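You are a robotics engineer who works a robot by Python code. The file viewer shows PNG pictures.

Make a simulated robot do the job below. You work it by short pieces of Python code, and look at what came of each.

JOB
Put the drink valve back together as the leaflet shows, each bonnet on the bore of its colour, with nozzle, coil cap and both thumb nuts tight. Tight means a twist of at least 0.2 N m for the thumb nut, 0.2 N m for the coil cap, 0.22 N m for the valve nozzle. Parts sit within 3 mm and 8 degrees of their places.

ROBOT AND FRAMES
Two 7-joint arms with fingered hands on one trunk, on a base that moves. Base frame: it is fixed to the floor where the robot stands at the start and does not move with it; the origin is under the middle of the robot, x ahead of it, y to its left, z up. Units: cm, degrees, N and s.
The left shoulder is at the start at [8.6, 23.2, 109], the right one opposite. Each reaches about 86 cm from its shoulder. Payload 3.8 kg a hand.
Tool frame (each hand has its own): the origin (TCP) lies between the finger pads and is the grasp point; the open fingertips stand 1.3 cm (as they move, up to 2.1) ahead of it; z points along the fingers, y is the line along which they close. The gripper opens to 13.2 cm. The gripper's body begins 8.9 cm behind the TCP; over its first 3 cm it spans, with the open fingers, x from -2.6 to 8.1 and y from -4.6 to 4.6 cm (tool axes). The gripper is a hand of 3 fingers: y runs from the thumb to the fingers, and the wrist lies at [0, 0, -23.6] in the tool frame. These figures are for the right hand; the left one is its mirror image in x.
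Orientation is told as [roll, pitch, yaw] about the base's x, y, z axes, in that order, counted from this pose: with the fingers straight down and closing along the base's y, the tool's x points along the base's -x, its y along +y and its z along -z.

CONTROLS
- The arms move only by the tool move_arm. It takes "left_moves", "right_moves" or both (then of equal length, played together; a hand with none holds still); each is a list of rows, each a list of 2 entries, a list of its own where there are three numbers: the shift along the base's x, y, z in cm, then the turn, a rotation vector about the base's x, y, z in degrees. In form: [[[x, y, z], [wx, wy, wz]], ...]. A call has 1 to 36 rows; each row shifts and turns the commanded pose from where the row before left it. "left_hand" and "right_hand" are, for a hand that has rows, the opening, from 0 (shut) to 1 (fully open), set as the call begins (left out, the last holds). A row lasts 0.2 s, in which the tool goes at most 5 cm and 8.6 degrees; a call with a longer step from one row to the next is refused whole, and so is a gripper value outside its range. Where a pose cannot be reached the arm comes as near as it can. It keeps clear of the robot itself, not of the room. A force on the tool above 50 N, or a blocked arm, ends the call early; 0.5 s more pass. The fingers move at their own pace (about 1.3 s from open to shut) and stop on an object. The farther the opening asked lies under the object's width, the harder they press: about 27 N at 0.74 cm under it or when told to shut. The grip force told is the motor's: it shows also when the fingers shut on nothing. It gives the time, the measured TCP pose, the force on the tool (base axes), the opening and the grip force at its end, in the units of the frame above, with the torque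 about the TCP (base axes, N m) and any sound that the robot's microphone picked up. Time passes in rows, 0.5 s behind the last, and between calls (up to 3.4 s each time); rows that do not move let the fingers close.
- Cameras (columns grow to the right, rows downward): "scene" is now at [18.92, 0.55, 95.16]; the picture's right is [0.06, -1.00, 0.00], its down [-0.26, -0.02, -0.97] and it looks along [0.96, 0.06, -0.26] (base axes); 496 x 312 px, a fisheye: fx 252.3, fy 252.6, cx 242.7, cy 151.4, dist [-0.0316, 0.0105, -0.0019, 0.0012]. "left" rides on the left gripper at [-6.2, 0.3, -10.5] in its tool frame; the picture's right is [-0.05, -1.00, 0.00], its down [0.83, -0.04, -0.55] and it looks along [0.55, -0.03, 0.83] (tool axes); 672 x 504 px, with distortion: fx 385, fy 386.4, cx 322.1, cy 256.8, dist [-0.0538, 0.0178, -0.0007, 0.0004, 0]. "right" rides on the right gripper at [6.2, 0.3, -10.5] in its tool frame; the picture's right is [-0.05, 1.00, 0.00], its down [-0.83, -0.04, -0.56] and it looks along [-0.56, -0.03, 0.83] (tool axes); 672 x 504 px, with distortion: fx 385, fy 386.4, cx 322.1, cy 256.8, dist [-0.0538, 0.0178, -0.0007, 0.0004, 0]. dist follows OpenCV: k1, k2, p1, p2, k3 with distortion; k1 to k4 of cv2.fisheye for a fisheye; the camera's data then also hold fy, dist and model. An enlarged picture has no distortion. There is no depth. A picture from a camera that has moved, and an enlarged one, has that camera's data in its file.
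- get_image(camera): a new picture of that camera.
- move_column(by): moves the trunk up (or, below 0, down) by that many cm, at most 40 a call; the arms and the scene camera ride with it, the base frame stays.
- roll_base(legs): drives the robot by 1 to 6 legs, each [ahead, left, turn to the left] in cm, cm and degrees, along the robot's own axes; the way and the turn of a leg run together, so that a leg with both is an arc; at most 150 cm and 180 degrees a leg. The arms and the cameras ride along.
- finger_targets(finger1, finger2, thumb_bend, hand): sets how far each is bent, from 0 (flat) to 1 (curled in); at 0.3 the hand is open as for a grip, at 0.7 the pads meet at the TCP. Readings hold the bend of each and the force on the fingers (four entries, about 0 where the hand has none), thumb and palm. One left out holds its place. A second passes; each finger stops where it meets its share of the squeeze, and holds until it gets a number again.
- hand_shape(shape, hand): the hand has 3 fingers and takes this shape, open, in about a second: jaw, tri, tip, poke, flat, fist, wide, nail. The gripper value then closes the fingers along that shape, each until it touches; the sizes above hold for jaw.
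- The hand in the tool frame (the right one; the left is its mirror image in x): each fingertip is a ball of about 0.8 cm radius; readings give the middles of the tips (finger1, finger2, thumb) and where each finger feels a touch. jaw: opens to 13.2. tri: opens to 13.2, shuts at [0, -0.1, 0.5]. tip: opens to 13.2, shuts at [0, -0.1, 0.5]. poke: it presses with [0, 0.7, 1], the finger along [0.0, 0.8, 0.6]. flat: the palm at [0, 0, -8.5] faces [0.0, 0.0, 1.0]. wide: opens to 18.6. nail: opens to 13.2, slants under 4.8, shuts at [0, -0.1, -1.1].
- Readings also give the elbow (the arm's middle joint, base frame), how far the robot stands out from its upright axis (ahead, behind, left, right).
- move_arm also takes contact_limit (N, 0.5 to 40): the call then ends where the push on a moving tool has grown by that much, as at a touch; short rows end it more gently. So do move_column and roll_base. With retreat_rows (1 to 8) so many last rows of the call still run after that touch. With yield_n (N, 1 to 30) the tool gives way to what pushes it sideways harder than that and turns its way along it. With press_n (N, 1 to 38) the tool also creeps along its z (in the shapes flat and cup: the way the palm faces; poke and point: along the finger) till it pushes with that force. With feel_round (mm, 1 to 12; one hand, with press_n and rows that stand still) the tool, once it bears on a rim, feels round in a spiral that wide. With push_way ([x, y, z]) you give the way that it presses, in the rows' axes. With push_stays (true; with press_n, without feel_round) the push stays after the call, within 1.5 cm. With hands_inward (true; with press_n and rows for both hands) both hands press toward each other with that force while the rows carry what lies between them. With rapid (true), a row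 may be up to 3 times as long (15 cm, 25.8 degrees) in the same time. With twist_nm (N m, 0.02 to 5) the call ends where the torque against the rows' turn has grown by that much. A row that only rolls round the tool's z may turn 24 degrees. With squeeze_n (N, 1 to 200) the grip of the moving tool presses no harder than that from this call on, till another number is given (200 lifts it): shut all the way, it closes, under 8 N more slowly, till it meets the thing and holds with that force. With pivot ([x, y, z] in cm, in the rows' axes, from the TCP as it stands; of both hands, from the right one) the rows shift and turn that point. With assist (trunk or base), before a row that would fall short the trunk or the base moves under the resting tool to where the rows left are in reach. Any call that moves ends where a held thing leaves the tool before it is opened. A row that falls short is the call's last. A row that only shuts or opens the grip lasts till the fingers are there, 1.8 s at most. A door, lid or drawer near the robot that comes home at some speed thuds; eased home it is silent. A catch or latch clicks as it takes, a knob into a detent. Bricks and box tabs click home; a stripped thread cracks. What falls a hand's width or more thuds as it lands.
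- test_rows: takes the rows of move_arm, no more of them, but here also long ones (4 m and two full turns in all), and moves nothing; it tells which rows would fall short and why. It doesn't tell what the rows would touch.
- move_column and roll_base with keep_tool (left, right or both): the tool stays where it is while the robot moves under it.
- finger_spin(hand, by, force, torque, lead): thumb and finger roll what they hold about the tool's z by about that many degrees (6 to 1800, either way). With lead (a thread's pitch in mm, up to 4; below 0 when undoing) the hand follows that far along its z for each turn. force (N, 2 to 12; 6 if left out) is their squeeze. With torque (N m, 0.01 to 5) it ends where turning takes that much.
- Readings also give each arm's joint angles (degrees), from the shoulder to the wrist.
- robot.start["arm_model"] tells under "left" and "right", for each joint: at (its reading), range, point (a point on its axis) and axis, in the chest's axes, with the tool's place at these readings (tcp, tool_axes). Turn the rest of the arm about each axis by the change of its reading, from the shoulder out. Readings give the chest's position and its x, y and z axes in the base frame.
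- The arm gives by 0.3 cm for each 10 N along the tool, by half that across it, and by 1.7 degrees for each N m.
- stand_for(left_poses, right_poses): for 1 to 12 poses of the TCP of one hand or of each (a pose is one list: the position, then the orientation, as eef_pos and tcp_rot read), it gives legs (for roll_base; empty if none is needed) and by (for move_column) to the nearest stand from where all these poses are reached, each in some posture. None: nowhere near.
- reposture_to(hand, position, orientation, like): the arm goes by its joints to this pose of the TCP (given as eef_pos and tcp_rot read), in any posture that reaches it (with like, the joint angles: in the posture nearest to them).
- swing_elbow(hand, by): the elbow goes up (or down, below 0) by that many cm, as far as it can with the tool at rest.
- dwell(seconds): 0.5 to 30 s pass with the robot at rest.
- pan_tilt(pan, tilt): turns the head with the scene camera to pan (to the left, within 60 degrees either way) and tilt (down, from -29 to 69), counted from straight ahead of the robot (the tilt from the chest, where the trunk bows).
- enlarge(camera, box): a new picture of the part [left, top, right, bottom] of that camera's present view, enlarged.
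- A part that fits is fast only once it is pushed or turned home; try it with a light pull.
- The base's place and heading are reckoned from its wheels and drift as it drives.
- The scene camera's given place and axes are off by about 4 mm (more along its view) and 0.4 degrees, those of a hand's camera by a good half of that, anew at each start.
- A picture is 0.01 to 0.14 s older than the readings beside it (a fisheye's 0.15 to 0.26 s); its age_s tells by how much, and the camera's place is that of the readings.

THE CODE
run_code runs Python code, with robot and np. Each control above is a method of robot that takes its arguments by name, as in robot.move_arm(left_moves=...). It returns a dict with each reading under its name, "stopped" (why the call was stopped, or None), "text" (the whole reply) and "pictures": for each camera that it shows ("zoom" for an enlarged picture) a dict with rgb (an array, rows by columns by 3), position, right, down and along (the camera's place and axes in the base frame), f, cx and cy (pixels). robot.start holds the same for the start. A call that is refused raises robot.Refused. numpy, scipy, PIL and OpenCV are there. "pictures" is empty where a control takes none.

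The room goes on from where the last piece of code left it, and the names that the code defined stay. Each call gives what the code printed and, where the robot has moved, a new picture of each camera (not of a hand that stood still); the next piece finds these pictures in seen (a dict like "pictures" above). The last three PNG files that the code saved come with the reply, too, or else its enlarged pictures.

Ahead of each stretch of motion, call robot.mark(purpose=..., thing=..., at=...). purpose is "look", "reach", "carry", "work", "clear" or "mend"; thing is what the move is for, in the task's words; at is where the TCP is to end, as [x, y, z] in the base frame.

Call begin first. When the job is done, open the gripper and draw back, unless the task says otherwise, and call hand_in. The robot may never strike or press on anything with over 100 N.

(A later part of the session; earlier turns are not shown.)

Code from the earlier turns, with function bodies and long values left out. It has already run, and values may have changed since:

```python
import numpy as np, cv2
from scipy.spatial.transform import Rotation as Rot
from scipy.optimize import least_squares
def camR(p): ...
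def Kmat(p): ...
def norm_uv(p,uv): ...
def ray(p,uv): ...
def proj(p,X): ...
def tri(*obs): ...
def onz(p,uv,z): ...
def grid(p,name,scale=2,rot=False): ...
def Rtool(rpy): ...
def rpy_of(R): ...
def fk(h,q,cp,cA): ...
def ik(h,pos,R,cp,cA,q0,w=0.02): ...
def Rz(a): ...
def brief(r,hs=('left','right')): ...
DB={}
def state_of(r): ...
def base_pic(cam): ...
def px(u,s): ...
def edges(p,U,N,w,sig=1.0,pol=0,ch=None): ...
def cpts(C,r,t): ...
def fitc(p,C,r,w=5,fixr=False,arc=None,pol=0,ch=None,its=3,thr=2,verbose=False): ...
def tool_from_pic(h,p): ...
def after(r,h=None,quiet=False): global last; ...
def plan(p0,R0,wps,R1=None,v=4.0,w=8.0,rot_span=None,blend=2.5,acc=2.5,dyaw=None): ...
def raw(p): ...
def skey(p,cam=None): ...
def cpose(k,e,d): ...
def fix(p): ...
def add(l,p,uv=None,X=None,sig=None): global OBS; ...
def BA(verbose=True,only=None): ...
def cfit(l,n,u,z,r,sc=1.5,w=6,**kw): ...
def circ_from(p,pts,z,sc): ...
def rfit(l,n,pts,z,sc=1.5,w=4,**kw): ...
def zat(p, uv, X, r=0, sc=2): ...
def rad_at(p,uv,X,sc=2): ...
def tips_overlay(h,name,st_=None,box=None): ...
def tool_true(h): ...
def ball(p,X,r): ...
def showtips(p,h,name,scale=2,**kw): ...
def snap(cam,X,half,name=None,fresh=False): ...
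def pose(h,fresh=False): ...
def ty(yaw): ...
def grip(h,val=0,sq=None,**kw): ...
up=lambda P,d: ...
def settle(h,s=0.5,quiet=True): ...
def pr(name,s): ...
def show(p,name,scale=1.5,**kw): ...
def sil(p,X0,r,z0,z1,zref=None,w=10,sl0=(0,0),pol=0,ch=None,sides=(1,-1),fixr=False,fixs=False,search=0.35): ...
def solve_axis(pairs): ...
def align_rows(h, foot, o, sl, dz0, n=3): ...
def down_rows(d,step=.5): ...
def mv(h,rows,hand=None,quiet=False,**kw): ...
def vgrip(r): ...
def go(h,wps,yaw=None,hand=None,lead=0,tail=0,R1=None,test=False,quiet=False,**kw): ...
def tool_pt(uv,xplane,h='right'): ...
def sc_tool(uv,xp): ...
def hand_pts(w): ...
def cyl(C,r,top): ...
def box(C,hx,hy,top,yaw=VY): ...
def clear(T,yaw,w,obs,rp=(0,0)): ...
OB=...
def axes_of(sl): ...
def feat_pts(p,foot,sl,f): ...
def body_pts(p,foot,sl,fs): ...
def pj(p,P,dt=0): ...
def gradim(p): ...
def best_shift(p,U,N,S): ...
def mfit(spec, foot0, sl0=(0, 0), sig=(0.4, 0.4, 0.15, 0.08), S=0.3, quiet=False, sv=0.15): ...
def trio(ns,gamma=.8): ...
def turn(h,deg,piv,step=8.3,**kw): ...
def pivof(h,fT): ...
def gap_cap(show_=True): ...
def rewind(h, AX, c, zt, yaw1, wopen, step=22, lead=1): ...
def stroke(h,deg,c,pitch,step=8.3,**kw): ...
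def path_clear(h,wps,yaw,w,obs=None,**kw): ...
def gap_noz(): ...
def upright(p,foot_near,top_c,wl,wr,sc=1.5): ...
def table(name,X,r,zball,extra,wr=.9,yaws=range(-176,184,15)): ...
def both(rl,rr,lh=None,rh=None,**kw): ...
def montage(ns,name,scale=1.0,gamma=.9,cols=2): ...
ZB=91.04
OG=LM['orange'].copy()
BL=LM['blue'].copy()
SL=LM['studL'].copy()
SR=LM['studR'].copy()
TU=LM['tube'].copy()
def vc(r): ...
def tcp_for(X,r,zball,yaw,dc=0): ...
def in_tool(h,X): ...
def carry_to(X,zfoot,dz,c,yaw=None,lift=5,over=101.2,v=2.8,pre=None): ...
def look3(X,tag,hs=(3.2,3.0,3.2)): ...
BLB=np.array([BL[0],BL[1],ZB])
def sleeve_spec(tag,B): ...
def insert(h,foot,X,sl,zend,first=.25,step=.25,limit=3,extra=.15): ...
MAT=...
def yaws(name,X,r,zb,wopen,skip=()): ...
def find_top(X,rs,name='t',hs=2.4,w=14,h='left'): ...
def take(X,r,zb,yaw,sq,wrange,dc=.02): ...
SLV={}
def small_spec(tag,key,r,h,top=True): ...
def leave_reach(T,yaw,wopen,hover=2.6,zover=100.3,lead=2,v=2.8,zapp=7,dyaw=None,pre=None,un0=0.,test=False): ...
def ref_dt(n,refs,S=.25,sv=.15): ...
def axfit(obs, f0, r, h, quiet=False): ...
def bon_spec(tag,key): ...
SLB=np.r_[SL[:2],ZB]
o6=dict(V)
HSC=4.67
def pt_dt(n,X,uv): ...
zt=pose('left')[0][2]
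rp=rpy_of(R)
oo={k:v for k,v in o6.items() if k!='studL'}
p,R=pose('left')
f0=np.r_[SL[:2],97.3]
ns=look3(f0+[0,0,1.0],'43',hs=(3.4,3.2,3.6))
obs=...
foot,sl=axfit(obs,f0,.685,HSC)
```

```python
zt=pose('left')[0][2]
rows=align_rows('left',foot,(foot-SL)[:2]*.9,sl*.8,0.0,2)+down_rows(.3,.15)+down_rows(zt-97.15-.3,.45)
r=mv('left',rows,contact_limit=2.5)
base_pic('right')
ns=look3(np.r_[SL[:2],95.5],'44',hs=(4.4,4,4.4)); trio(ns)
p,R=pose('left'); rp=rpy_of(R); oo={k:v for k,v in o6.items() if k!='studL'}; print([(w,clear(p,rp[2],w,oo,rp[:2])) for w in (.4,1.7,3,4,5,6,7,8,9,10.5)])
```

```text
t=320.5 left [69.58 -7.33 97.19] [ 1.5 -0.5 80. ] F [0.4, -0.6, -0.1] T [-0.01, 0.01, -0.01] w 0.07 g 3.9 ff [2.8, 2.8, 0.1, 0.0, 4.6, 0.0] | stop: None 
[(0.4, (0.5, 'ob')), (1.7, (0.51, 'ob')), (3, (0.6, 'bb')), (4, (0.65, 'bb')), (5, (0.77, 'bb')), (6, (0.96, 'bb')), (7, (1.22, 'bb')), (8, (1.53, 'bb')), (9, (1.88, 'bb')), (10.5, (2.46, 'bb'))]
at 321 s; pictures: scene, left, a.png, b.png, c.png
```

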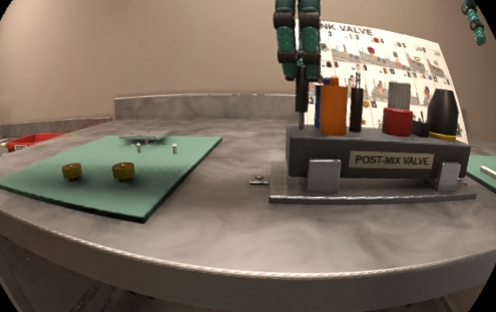

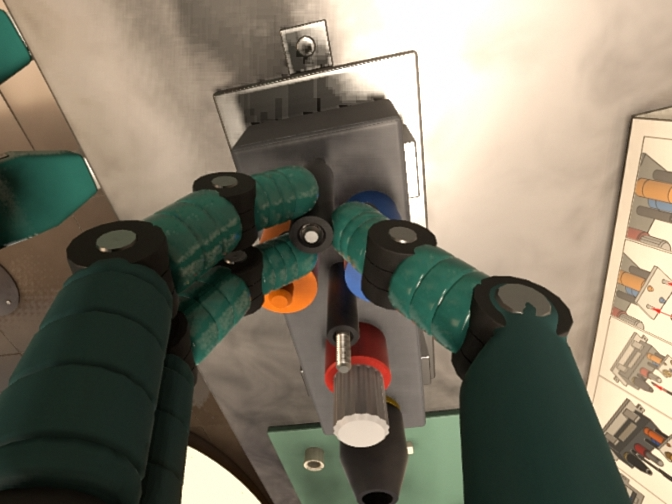

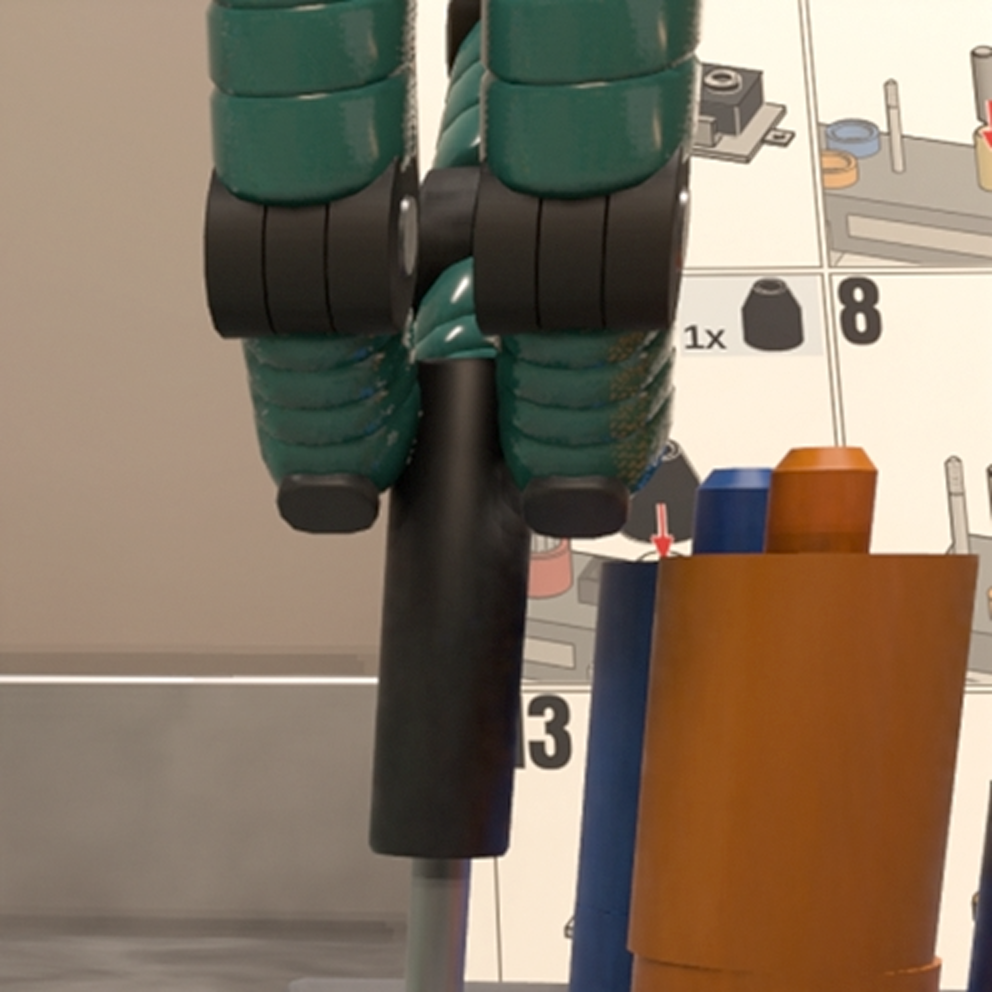

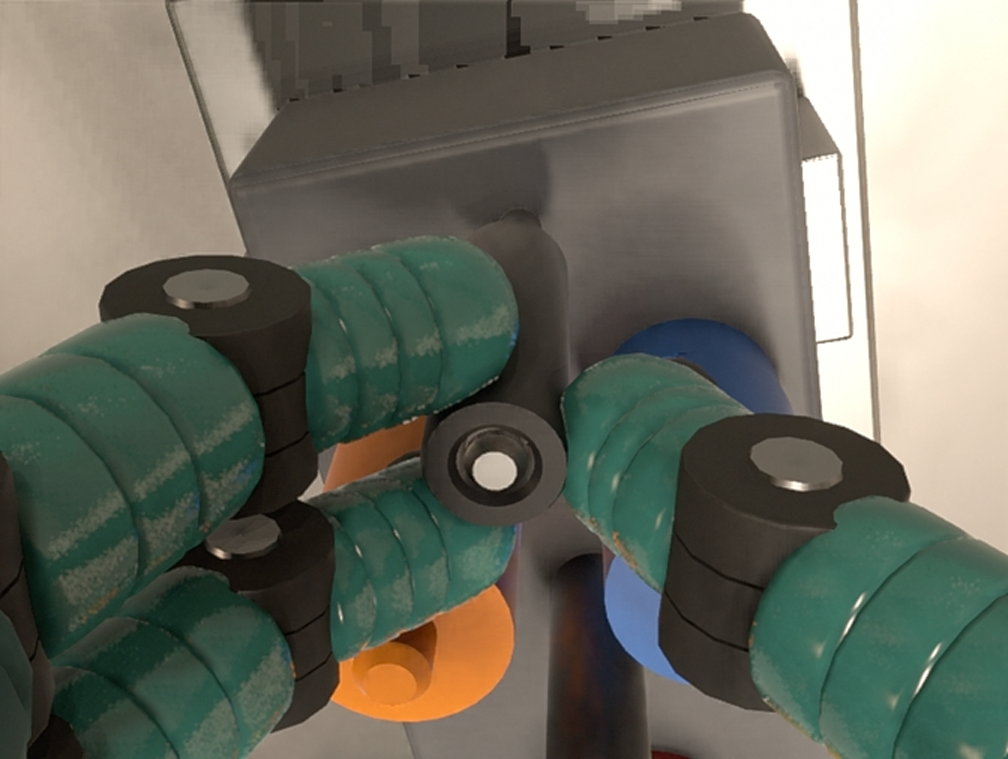

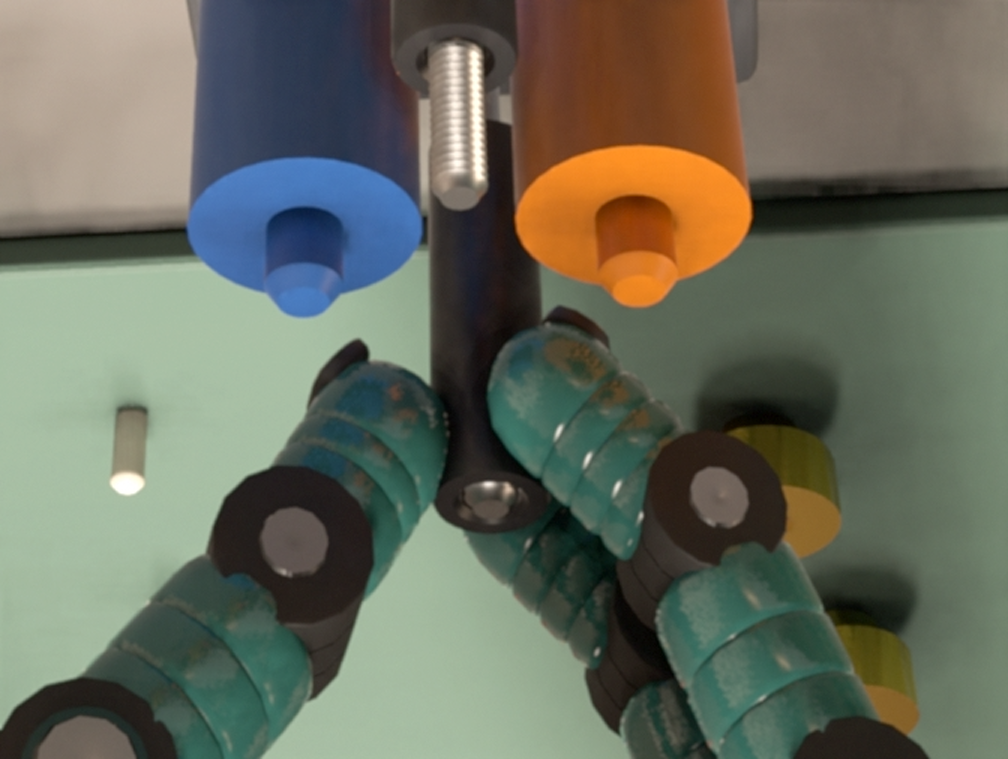

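```python
PC=np.array([82.1,20.1,87.0]); YP=3.6
T=PC+[0,0,.45]
robot.mark(purpose='reach',thing='plate',at=T.round(1).tolist())
leave_reach(T,YP,10.2,zapp=7.,hover=2.8,zover=100.8,un0=.05,test=True)
r=leave_reach(T,YP,10.2,zapp=7.,hover=2.8,zover=100.8,un0=.05)
print(r['left_fingertips'])
base_pic('right')
snap('scene',np.r_[SR[:2],94]+[0,3,0],5,'S45v'); show(DB['S45v'],'b.png',2,gamma=.8)
pL=snap('left',PC+[0,0,.25],5.2,'L45'); pS=snap('scene',PC+[0,0,1],6.5,'S45')
show(pL,'a.png',1.5,gamma=1); show(pS,'c.png',2,gamma=.8);
```

```text
19 every row is in reach
left fingertips at the last pose, as now bent (base frame): [[83.3, 21.2, 89.7], [80.9, 21.0, 89.6], [82.2, 19.0, 89.7]]
t=326.1 left [82.1  20.19 90.08] [-0.1  0.2  3.9] F [0.0, -0.1, -0.8] T [0.0, 0.01, 0.03] w 10.19 g 0.1 ff [0.1, 0.0, 0.1, 0.0, 0.0, 0.1] | stop: None 
[[-1.24, 5.88, 0.51], [1.25, 5.89, 0.43], [0.04, -5.94, 0.5]]
at 326 s; pictures: scene, left, b.png, a.png, c.png
```

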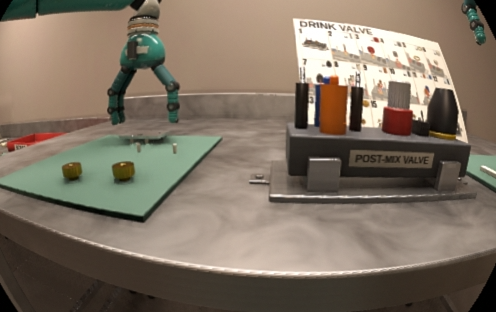

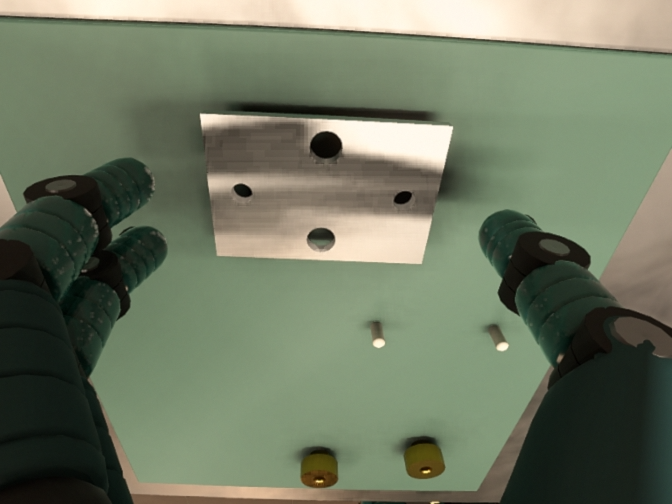

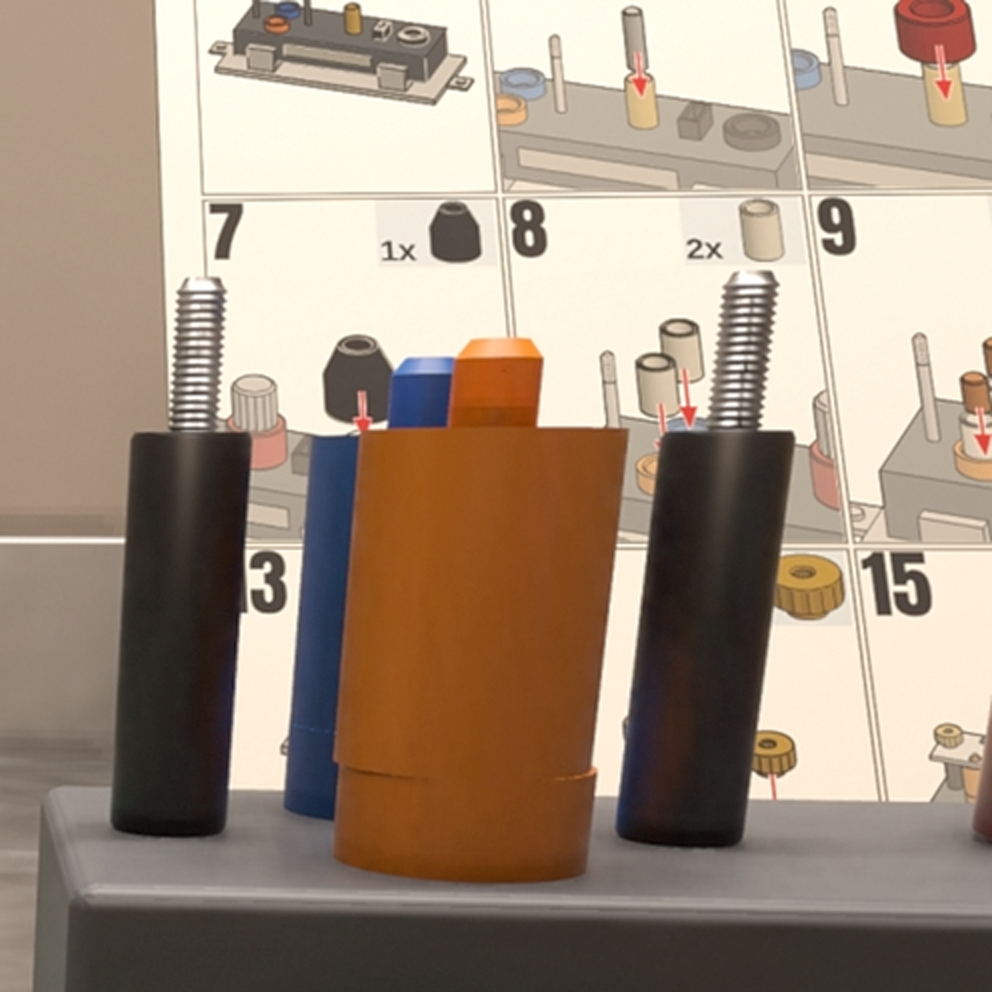

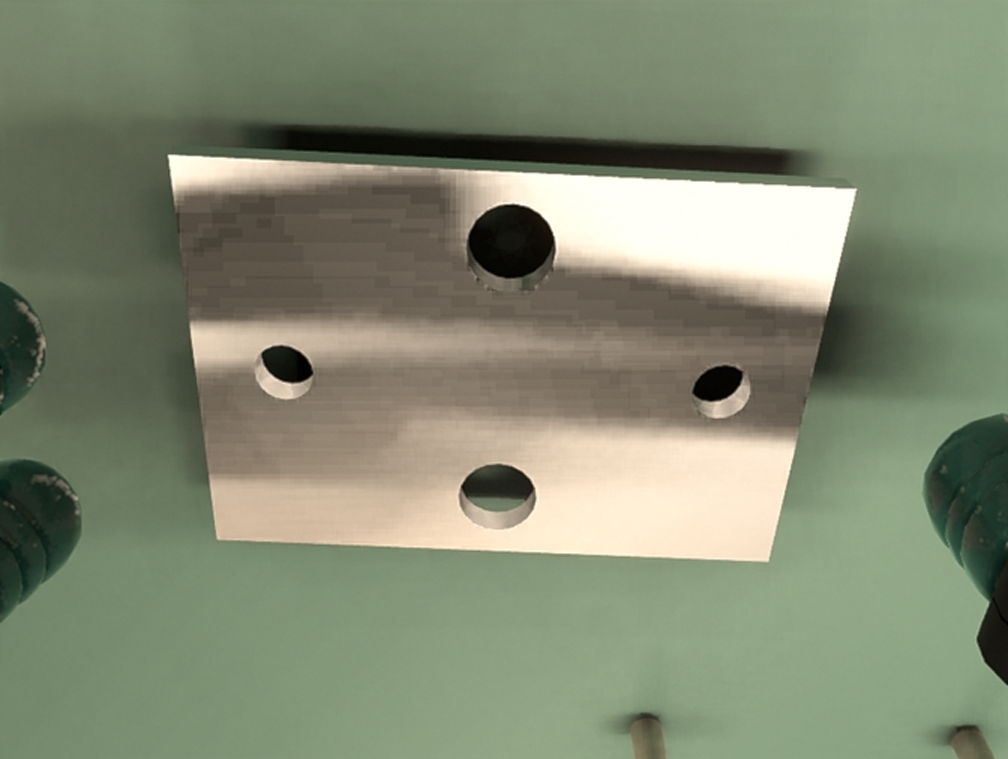

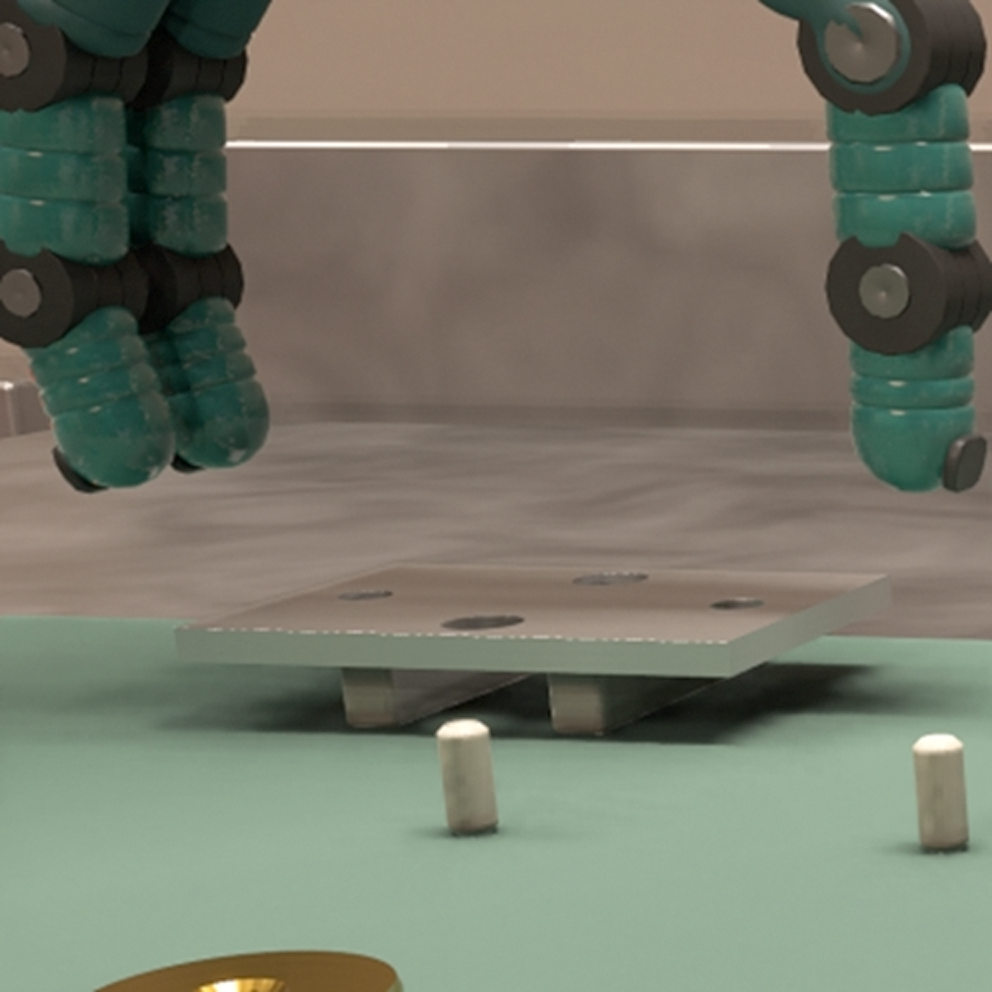

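```python
for a,b in (((769,562),(729,642)),((217,540),(176,628)),((857,188),(888,575)),((497,496),(482,622)),((721,391),(737,604)),((284,372),(365,595))):
    print(tri((pL,px(a,1.5)),(pS,px(b,2))))
Xc,_=tri((pL,px((769,562),1.5)),(pS,px((729,642),2))); print('thick',zat(pS,(729,642),Xc),zat(pS,(730,678),Xc))
for z in (87.2,87.25,87.3):
    K=np.array([onz(pL,px(u,1.5),z) for u in ((168,154),(857,188),(769,562),(217,540))])
    H=[fitc(pL,onz(pL,px(u,1.5),z),r_,w=4) for u,r_ in (((284,372),.39),((721,391),.39),((511,248),.56),((497,496),.56))]
    print(z,'centre',K.mean(0).round(3),'sides',[round(np.linalg.norm(K[i]-K[(i+1)%4]),3) for i in range(4)],'yaw',np.degrees(np.arctan2(-(K[0]-K[1]+K[3]-K[2])[0],(K[0]-K[1]+K[3]-K[2])[1])).round(2))
    print('  ',[(h[0][:2].round(2).tolist(),h[1],h[2]) for h in H],np.linalg.norm(H[0][0]-H[1][0]).round(3),np.linalg.norm(H[2][0]-H[3][0]).round(3))
print(np.linalg.norm(SL-SR),np.linalg.norm(OG-BL))
```

```text
(array([79.549, 15.695, 87.285]), [0.037, 0.037])
(array([78.957, 24.1  , 87.282]), [0.049, 0.049])
(array([85.149, 16.133, 87.259]), [0.002, 0.002])
(array([80.215, 20.003, 87.279]), [0.021, 0.021])
(array([82.271, 17.128, 87.275]), [0.022, 0.022])
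(array([81.839, 23.12 , 87.273]), [0.032, 0.032])
thick 87.285 86.77
87.2 centre [81.996 20.135 87.2  ] sides [np.float64(8.491), np.float64(5.678), np.float64(8.491), np.float64(5.673)] yaw 4.18
   [([81.77, 23.17], 0.398, 0.93), ([82.21, 17.12], 0.397, 0.89), ([83.86, 20.28], 0.568, 0.92), ([80.13, 20.01], 0.567, 1.0)] 6.068 3.734
87.25 centre [82.02  20.138 87.25 ] sides [np.float64(8.459), np.float64(5.656), np.float64(8.459), np.float64(5.652)] yaw 4.18
   [([81.8, 23.16], 0.396, 0.93), ([82.23, 17.13], 0.396, 0.89), ([83.87, 20.28], 0.566, 0.92), ([80.16, 20.02], 0.565, 1.0)] 6.044 3.72
87.3 centre [82.043 20.141 87.3  ] sides [np.float64(8.426), np.float64(5.634), np.float64(8.426), np.float64(5.63)] yaw 4.18
   [([81.82, 23.15], 0.395, 0.93), ([82.26, 17.15], 0.394, 0.87), ([83.89, 20.29], 0.564, 0.92), ([80.19, 20.02], 0.563, 1.0)] 6.021 3.706
6.018061115233204 3.707733973322924
at 326 s; pictures: none, as the robot has not moved
```

```python
PC=np.array([82.04,20.14,87.29]); YP=4.18
T=PC+[0,0,-.26+.48]
r=go('left',[T],yaw=YP,v=.6,acc=1,contact_limit=2.5); assert not r['stopped']
r=grip('left',0,10)
pL=snap('left',PC,5.2,'L46'); pS=snap('scene',PC+[0,0,.5],6.5,'S46')
show(pL,'a.png',1.5,gamma=1); show(pS,'c.png',2,gamma=.8);
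```

```text
t=327.7 left [82.07 20.03 87.66] [-0.2  0.1  4. ] F [-0.9, -0.1, 0.1] T [0.02, 0.01, 0.02] w 10.19 g 0.0 ff [0.0, 0.0, 0.0, 0.1, 0.0, 0.1] | stop: None 
t=329.4 left [82.07 20.04 87.66] [-0.2  0.1  4. ] F [0.2, 0.2, -0.8] T [0.03, -0.03, 0.0] w 7.75 g 10.1 ff [4.4, 4.5, 0.0, 0.0, 8.6, 0.0] | stop: None 
  tips [[-1.24, 4.57, 0.51], [1.16, 4.51, 0.58], [0.03, -5.17, 0.39]] [('left_touch', [[-1.25, 3.96, 0.5], [1.13, 3.88, 0.44], [0.0, -4.39, 0.4]])]
at 329 s; pictures: scene, left, a.png, c.png
```

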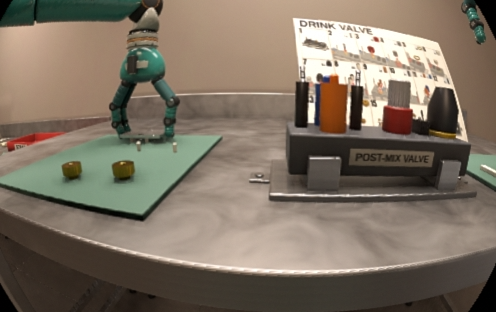

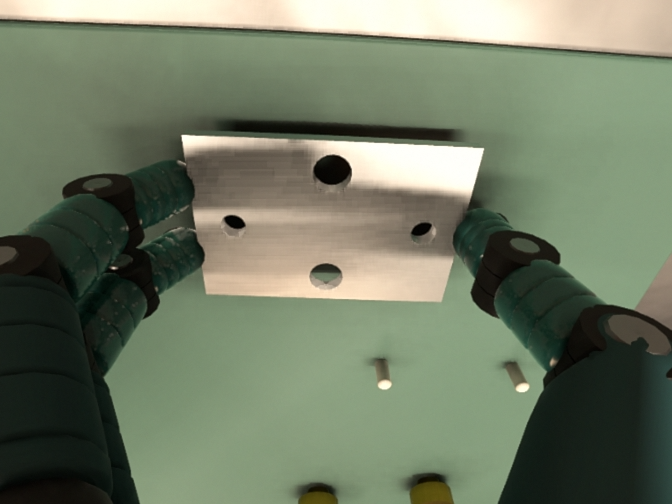

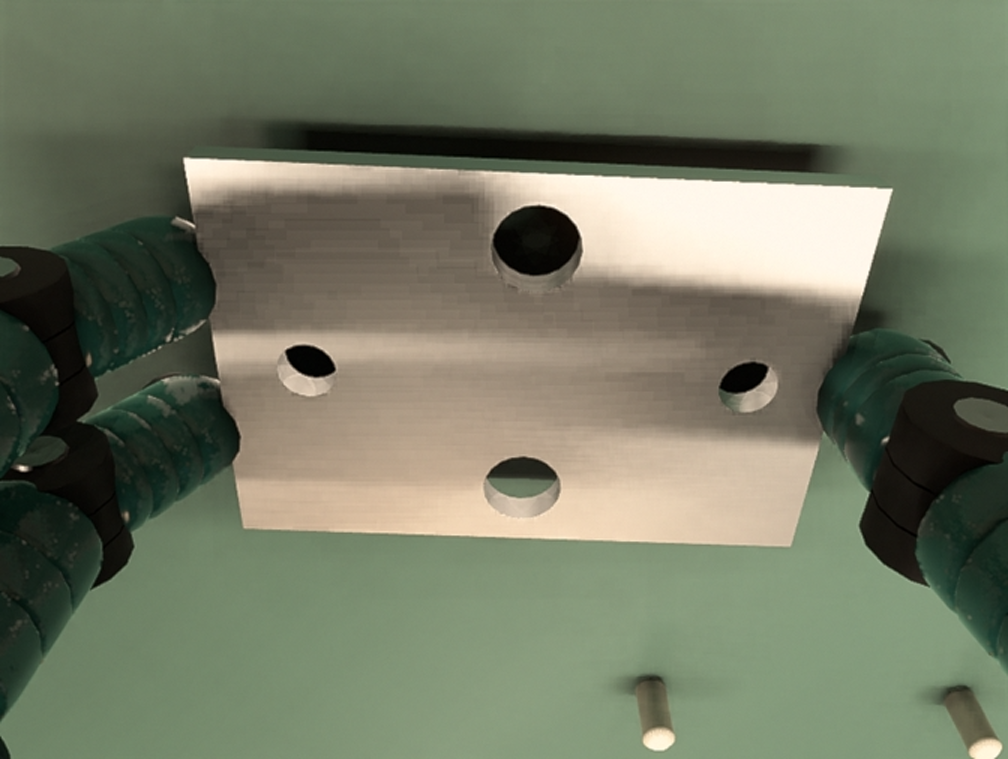

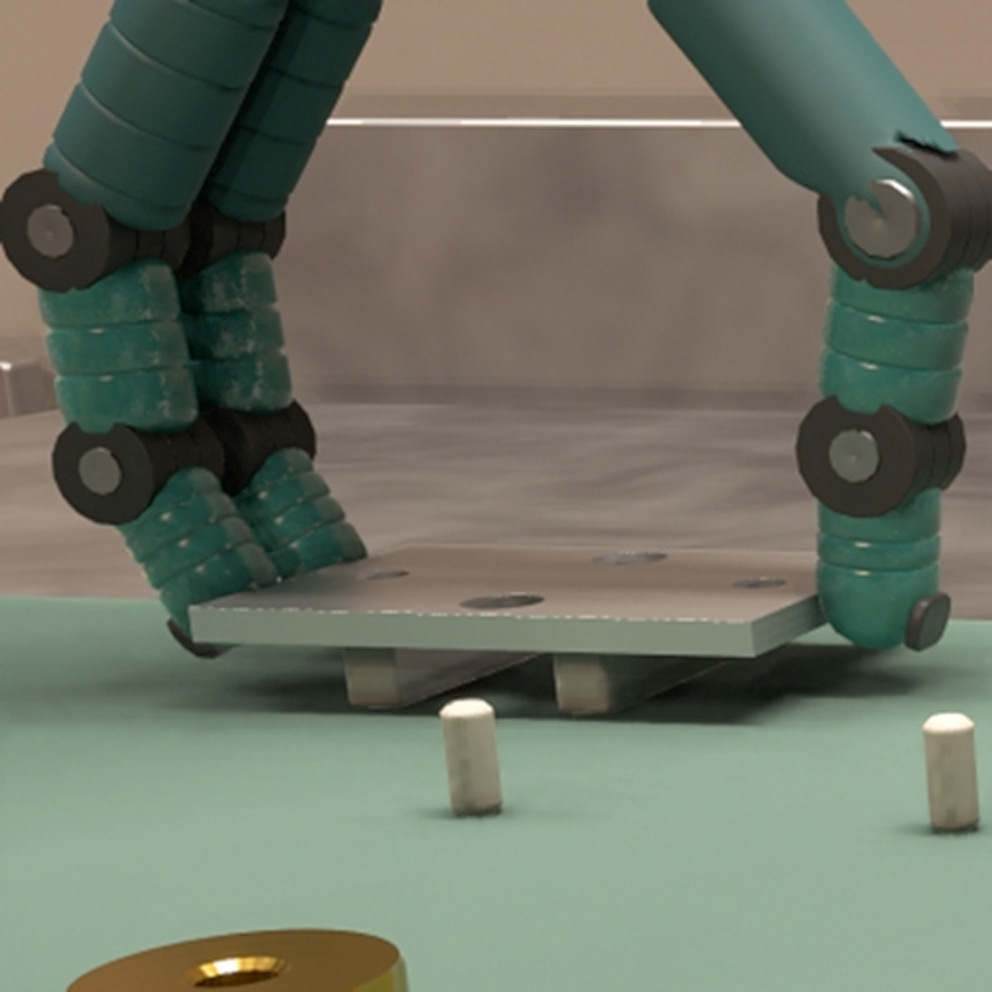

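```python
PLX,PLY,PLT=5.63/2,8.43/2,.51
PK=np.array([[PLX,PLY,0],[PLX,-PLY,0],[-PLX,-PLY,0],[-PLX,PLY,0]])
def plate_pts():
    P=[];T=[]
    for r_,c in ((.395,(0,3.009)),(.395,(0,-3.009)),(.564,(1.853,0)),(.564,(-1.853,0))):
        t=np.radians(np.arange(0,360,12.)); P.append(np.c_[c[0]+r_*np.cos(t),c[1]+r_*np.sin(t),0*t]); T.append(np.c_[-np.sin(t),np.cos(t),0*t])
    for sx in(1,-1):
        s=np.linspace(-PLY+.1,PLY-.1,50); P.append(np.c_[sx*PLX+0*s,s,0*s]); T.append(np.tile([0,1.,0],(50,1)))
    s=np.r_[np.linspace(-PLX+.1,-2.2,6),np.linspace(2.2,PLX-.1,6)]; P.append(np.c_[s,PLY+0*s,0*s]); T.append(np.tile([1.,0,0],(12,1)))
    s=np.r_[np.linspace(-PLX+.1,-1.5,10),np.linspace(1.2,PLX-.1,10)]; P.append(np.c_[s,-PLY+0*s,0*s]); T.append(np.tile([1.,0,0],(20,1)))
    return np.concatenate(P),np.concatenate(T)
def plate_fit(n,C0,rv0,uv=None):
    p=DB[n]; dt=p.get('dt',0); x=np.r_[C0,rv0]; W=lambda x,P:Rot.from_rotvec(x[3:],degrees=True).apply(P)+x[:3]
    if uv is not None: x=least_squares(lambda x:(pj(p,W(x,PK),dt)-px(np.array(uv),1.5)).ravel(),x).x
    P,T=plate_pts()
    for w in (4,3,2.5):
        U=pj(p,W(x,P),dt); d=pj(p,W(x,P+.01*T),dt)-U; N=np.c_[d[:,1],-d[:,0]];N/=np.linalg.norm(N,axis=1)[:,None]
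        Ee,m=edges(p,U,N,w); ok=m>1.5
        s=least_squares(lambda x:((pj(p,W(x,P),dt)-Ee)*N).sum(1)[ok],x,loss='cauchy',f_scale=.4); x=s.x
    p['ov']=p.get('ov',[])[:1]+[W(x,P)-dt]
    print('plate',x[:3].round(3),'rot',x[3:].round(2),'q',round(float((abs(s.fun)<.7).sum()/len(P)),2)); return x[:3],x[3:]
C,rv=plate_fit('L46',PC,[0,0,4.2],((184,157),(893,189),(790,547),(243,528)))
off=in_tool('left',C); print('in tool',off.round(2))
PT=(SL+SR)/2; PYAW=np.degrees(np.arctan2(-(SL-SR)[0],(SL-SR)[1])); print(PT,PYAW,(OG+BL)/2)
p,R=pose('left'); y1=rpy_of(R)[2]+PYAW-rv[2]
H=np.r_[PT[:2],97.42+.5+PLT]-Rtool([0,0,y1])@off; print(H,y1)
d=(H-p)[:2]; d/=np.linalg.norm(d)
W=[up(p,5),np.r_[H[:2]-d*11,H[2]+1.2],np.r_[H[:2],H[2]+1.2],H]
go('left',W,yaw=y1,v=2.4,acc=3.5,tail=2,blend=1.8,test=True)
path_clear('left',W,y1,8.0,obs={**o6,'pegA':MAT['pegA'],'pegB':MAT['pegB'],'body':OB['body']},v=2.4,acc=3.5,blend=1.8)
```

```text
plate [82.069 19.847 87.345] rot [-0.04 -0.16  4.54] q 0.96
in tool [ 0.01 -0.19  0.32]
[ 69.51  -10.243  97.42 ] 4.221536584395402 [ 69.521 -10.253  92.109]
[ 69.506 -10.05   98.746] 3.665161674808979
22 every row is in reach
left fingertips at the last pose, as now bent (base frame): [[70.4, -5.3, 98.2], [68.0, -5.5, 98.2], [69.8, -15.0, 98.3]]
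20 rows; min clearance (0.82, 'studR', [69.5, -10.1, 98.7], 4)
at 329 s; pictures: scene
```

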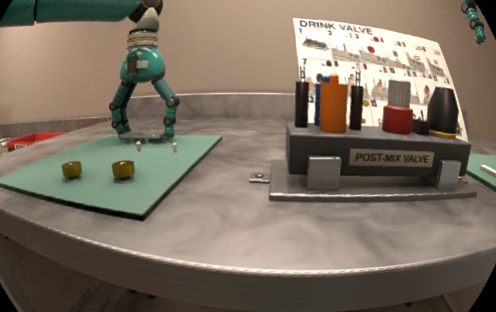

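```python
robot.mark(purpose='carry',thing='plate onto the studs and bonnet pins',at=[69.5,-10.05,96.5])
r=go('left',W,yaw=y1,v=2.4,acc=3.5,tail=2,blend=1.8); base_pic('right'); MAT.pop('plate')
print(r['left_fingertips'])
X=np.r_[PT[:2],97.6]
ns=look3(X,'47',hs=(5.5,5.2,5)); trio(ns)
```

```text
t=334.1 left [69.47 -9.93 98.72] [0.  0.  3.9] F [-0.4, 0.1, -1.2] T [0.04, 0.0, 0.01] w 7.69 g 10.1 ff [4.7, 4.9, 0.0, 0.1, 9.7, 0.0] | stop: None 
[[-1.2, 4.46, 0.42], [1.16, 4.51, 0.58], [0.03, -5.17, 0.39]]
at 334 s; pictures: scene, left, a.png, b.png, c.png
```

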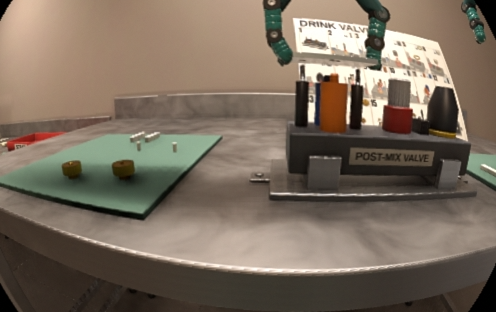

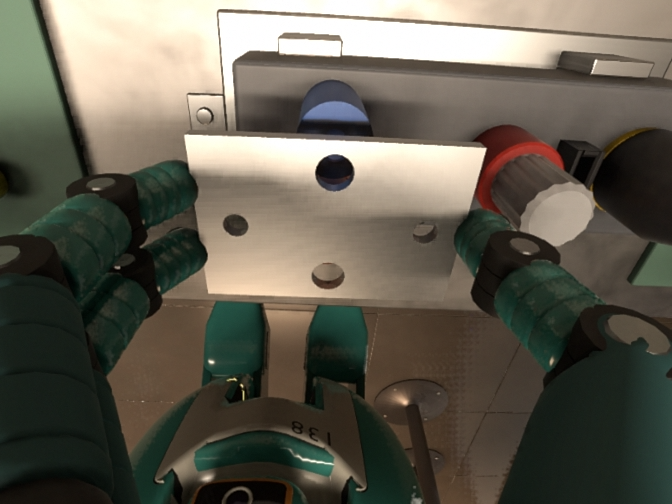

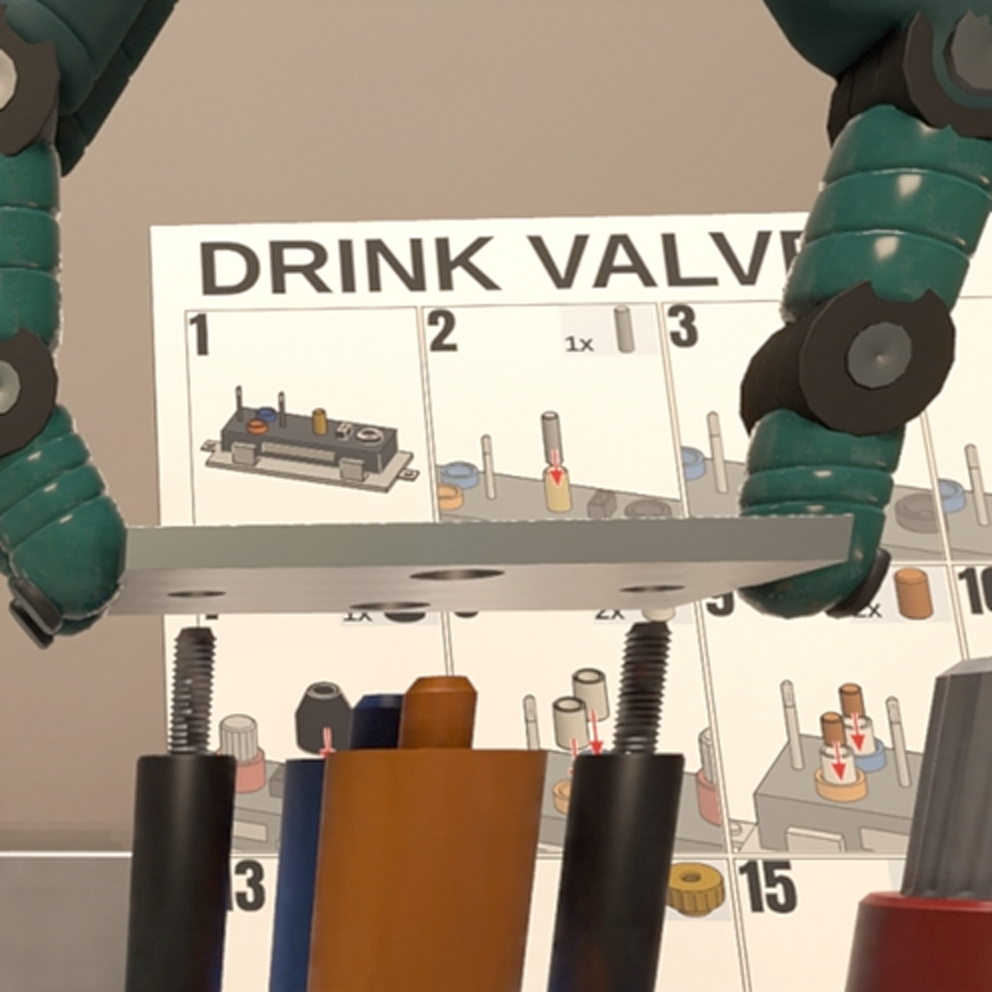

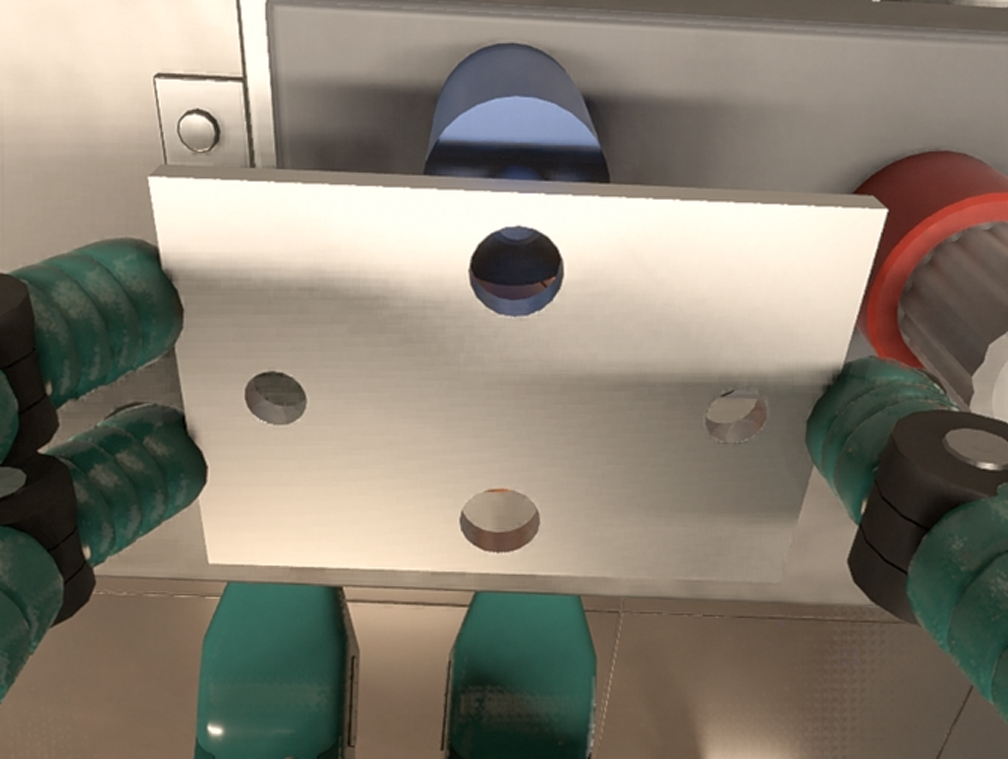

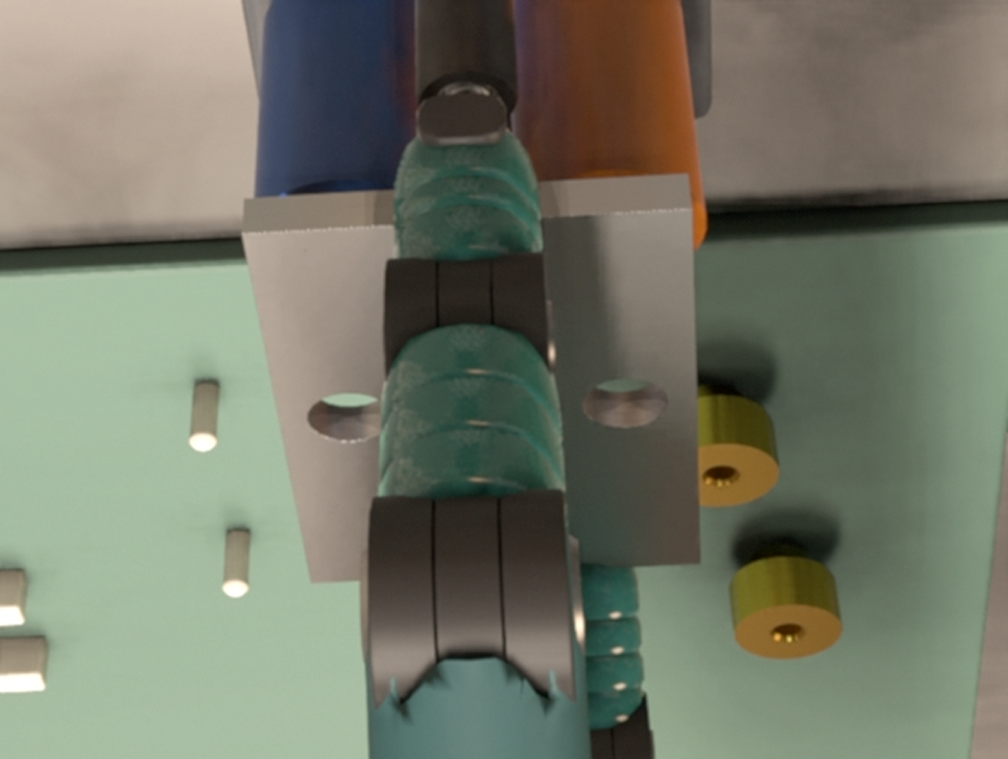

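```python
# right camera: tie to the cap, calibrated against the studs in an earlier picture from the same place
snap('right',np.r_[SLV['o'][:2],93.5]+[1.8,0,0],4,'R47c')
p37=DB['R37']; pt_dt('R37',SR,(467,518)); 
Cc,rc,q=fitc(p37,np.r_[TU[:2],96.8],1.1,w=14); Cc,rc,q=fitc(p37,Cc,rc,w=4); print('cap in R37',Cc+p37['dt'],rc,q)
Cn,rn,qn=fitc(DB['R47c'],Cc,rc,w=10,fixr=True); print(Cn,qn)
DB['R47']['dt']=Cc+p37['dt']-Cn; print('R47 dt',DB['R47']['dt'].round(3))
for nm,u in (('o',(669,622)),('b',(293,636))):
    print('pin',nm,(fitc(p37,onz(p37,px(u,1.5),96.63-p37['dt'][2]),.303,w=4)[0]+p37['dt']).round(3))
pt_dt('S47',SL,(196,629)); d1=DB['S47']['dt']; pt_dt('S47',SR,(652,623)); DB['S47']['dt']=(d1+DB['S47']['dt'])/2
ref_dt('L47',[(BLB,[('c',0,1.365,[(-60,60)])]),(np.r_[TU[:2],ZB],[('c',0,1.79,[(-50,20)])])])
Cl,rvl=plate_fit('L47',np.r_[PT[:2],98.43],[0,0,4.2],((148,177),(888,209),(787,584),(208,563)))
obs=[('S47',(0,3.009,-PLT),(196,594)),('S47',(0,-3.009,-PLT),(654,588)),('S47',(-1.853,0,-PLT),(457,574)),('S47',(1.853,0,-PLT),(390,605)),('S47',(-PLX,-PLY,0),(853,516)),('S47',(-PLX,-PLY,-PLT),(850,562)),
 ('R47',(PLX,-PLY,0),(242,234)),('R47',(-PLX,-PLY,0),(692,208)),('R47',(-PLX,PLY,0),(700,563)),('R47',(PLX,PLY,0),(311,582)),('R47',(PLX,-PLY,-PLT),(246,199)),('R47',(-PLX,-PLY,-PLT),(688,174))]
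def pfit(obs,x0):
    def f(x):
        out=[]
        for n,P,uv in obs:
            p=DB[n]; o,d=ray(p,px(uv,2 if p['cam']=='scene' else 1.5)); v=Rot.from_rotvec(x[3:],degrees=True).apply(P)+x[:3]-o-p['dt']; out+=list(v-d*(v@d))
        return np.array(out)
    s=least_squares(f,x0); print('joint',s.x[:3].round(3),'rot',s.x[3:].round(2),'rms',np.sqrt((s.fun**2).mean()).round(3)); return s.x[:3],s.x[3:]
C,rv=pfit(obs,np.r_[Cl,rvl]); print('off',(C-PT).round(3),(Cl-PT).round(3),'yaw',PYAW)
show(DB['L47'],'a.png',1.5);
```

```text
R37 dt [-0.07 -0.   -0.  ]
cap in R37 [ 70.099 -18.274  96.796] 1.114 0.89
[ 70.176 -18.284  96.8  ] 0.83
R47 dt [-0.077  0.01  -0.004]
pin o [ 67.641 -10.29   96.63 ]
pin b [ 71.436 -10.104  96.63 ]
S47 dt [ 0.   -0.04 -0.03]
S47 dt [-0.   -0.02 -0.05]
L47 dt [ 0.02 -0.04 -0.09] q 0.92
plate [ 69.498 -10.236  98.284] rot [ 0.26 -0.31  4.41] q 0.95
joint [ 69.491 -10.203  98.371] rot [ 0.02 -0.35  4.34] rms 0.011
off [-0.019  0.04   0.952] [-0.012  0.007  0.864] yaw 4.221536584395402
at 334 s; pictures: a.png
```

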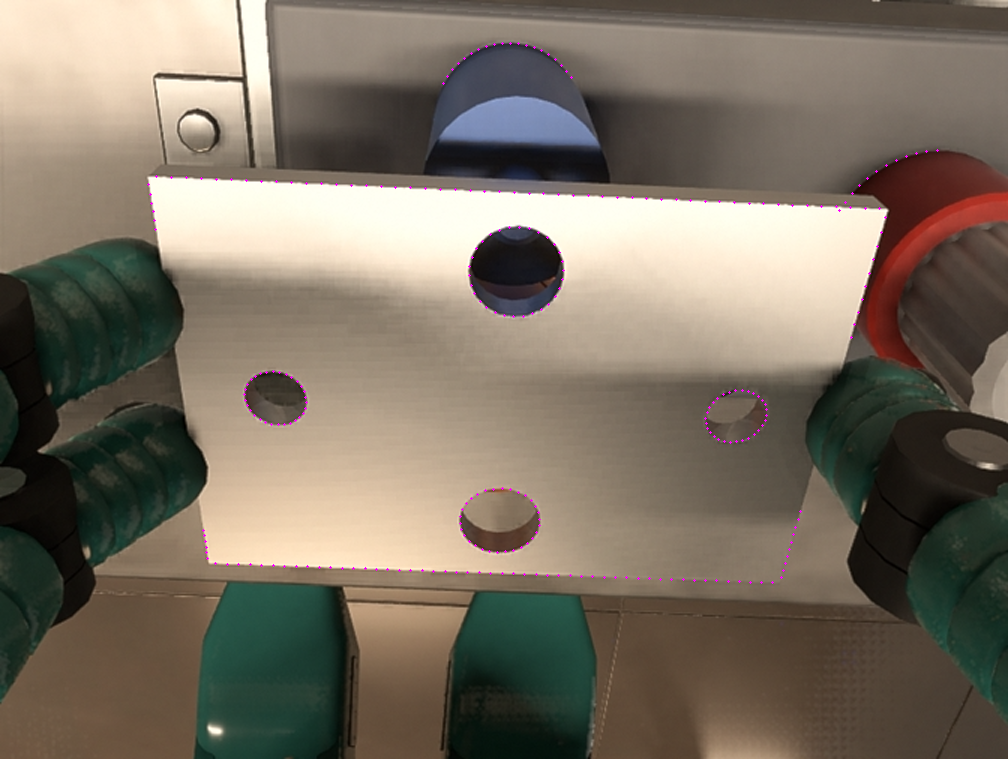

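```python
z0=pose('left')[0][2]
rows=[[[.025,-.02,-.25],[0,.3,-.1]]]+down_rows(2.18-.25+.2,.22)
r=mv('left',rows,contact_limit=3.5); print('sank',z0-pose('left')[0][2])
base_pic('right')
ns=look3(np.r_[PT[:2],96],'48',hs=(5.8,5.2,5)); trio(ns)
```

```text
t=337.3 left [ 69.55 -10.07  96.59] [-0.1 -0.   3.9] F [-0.3, -0.5, 1.8] T [-0.02, 0.02, -0.04] w 7.69 g 9.3 ff [4.8, 4.9, 0.0, 0.0, 9.9, 0.0] | stop: stopped in row 11 (left hand): the force on the tool changed by as much as was asked; the commanded pose now lies on the row's line, as far along as the tool got 
sank 2.125395828068335
at 337 s; pictures: scene, left, a.png, b.png, c.png
```

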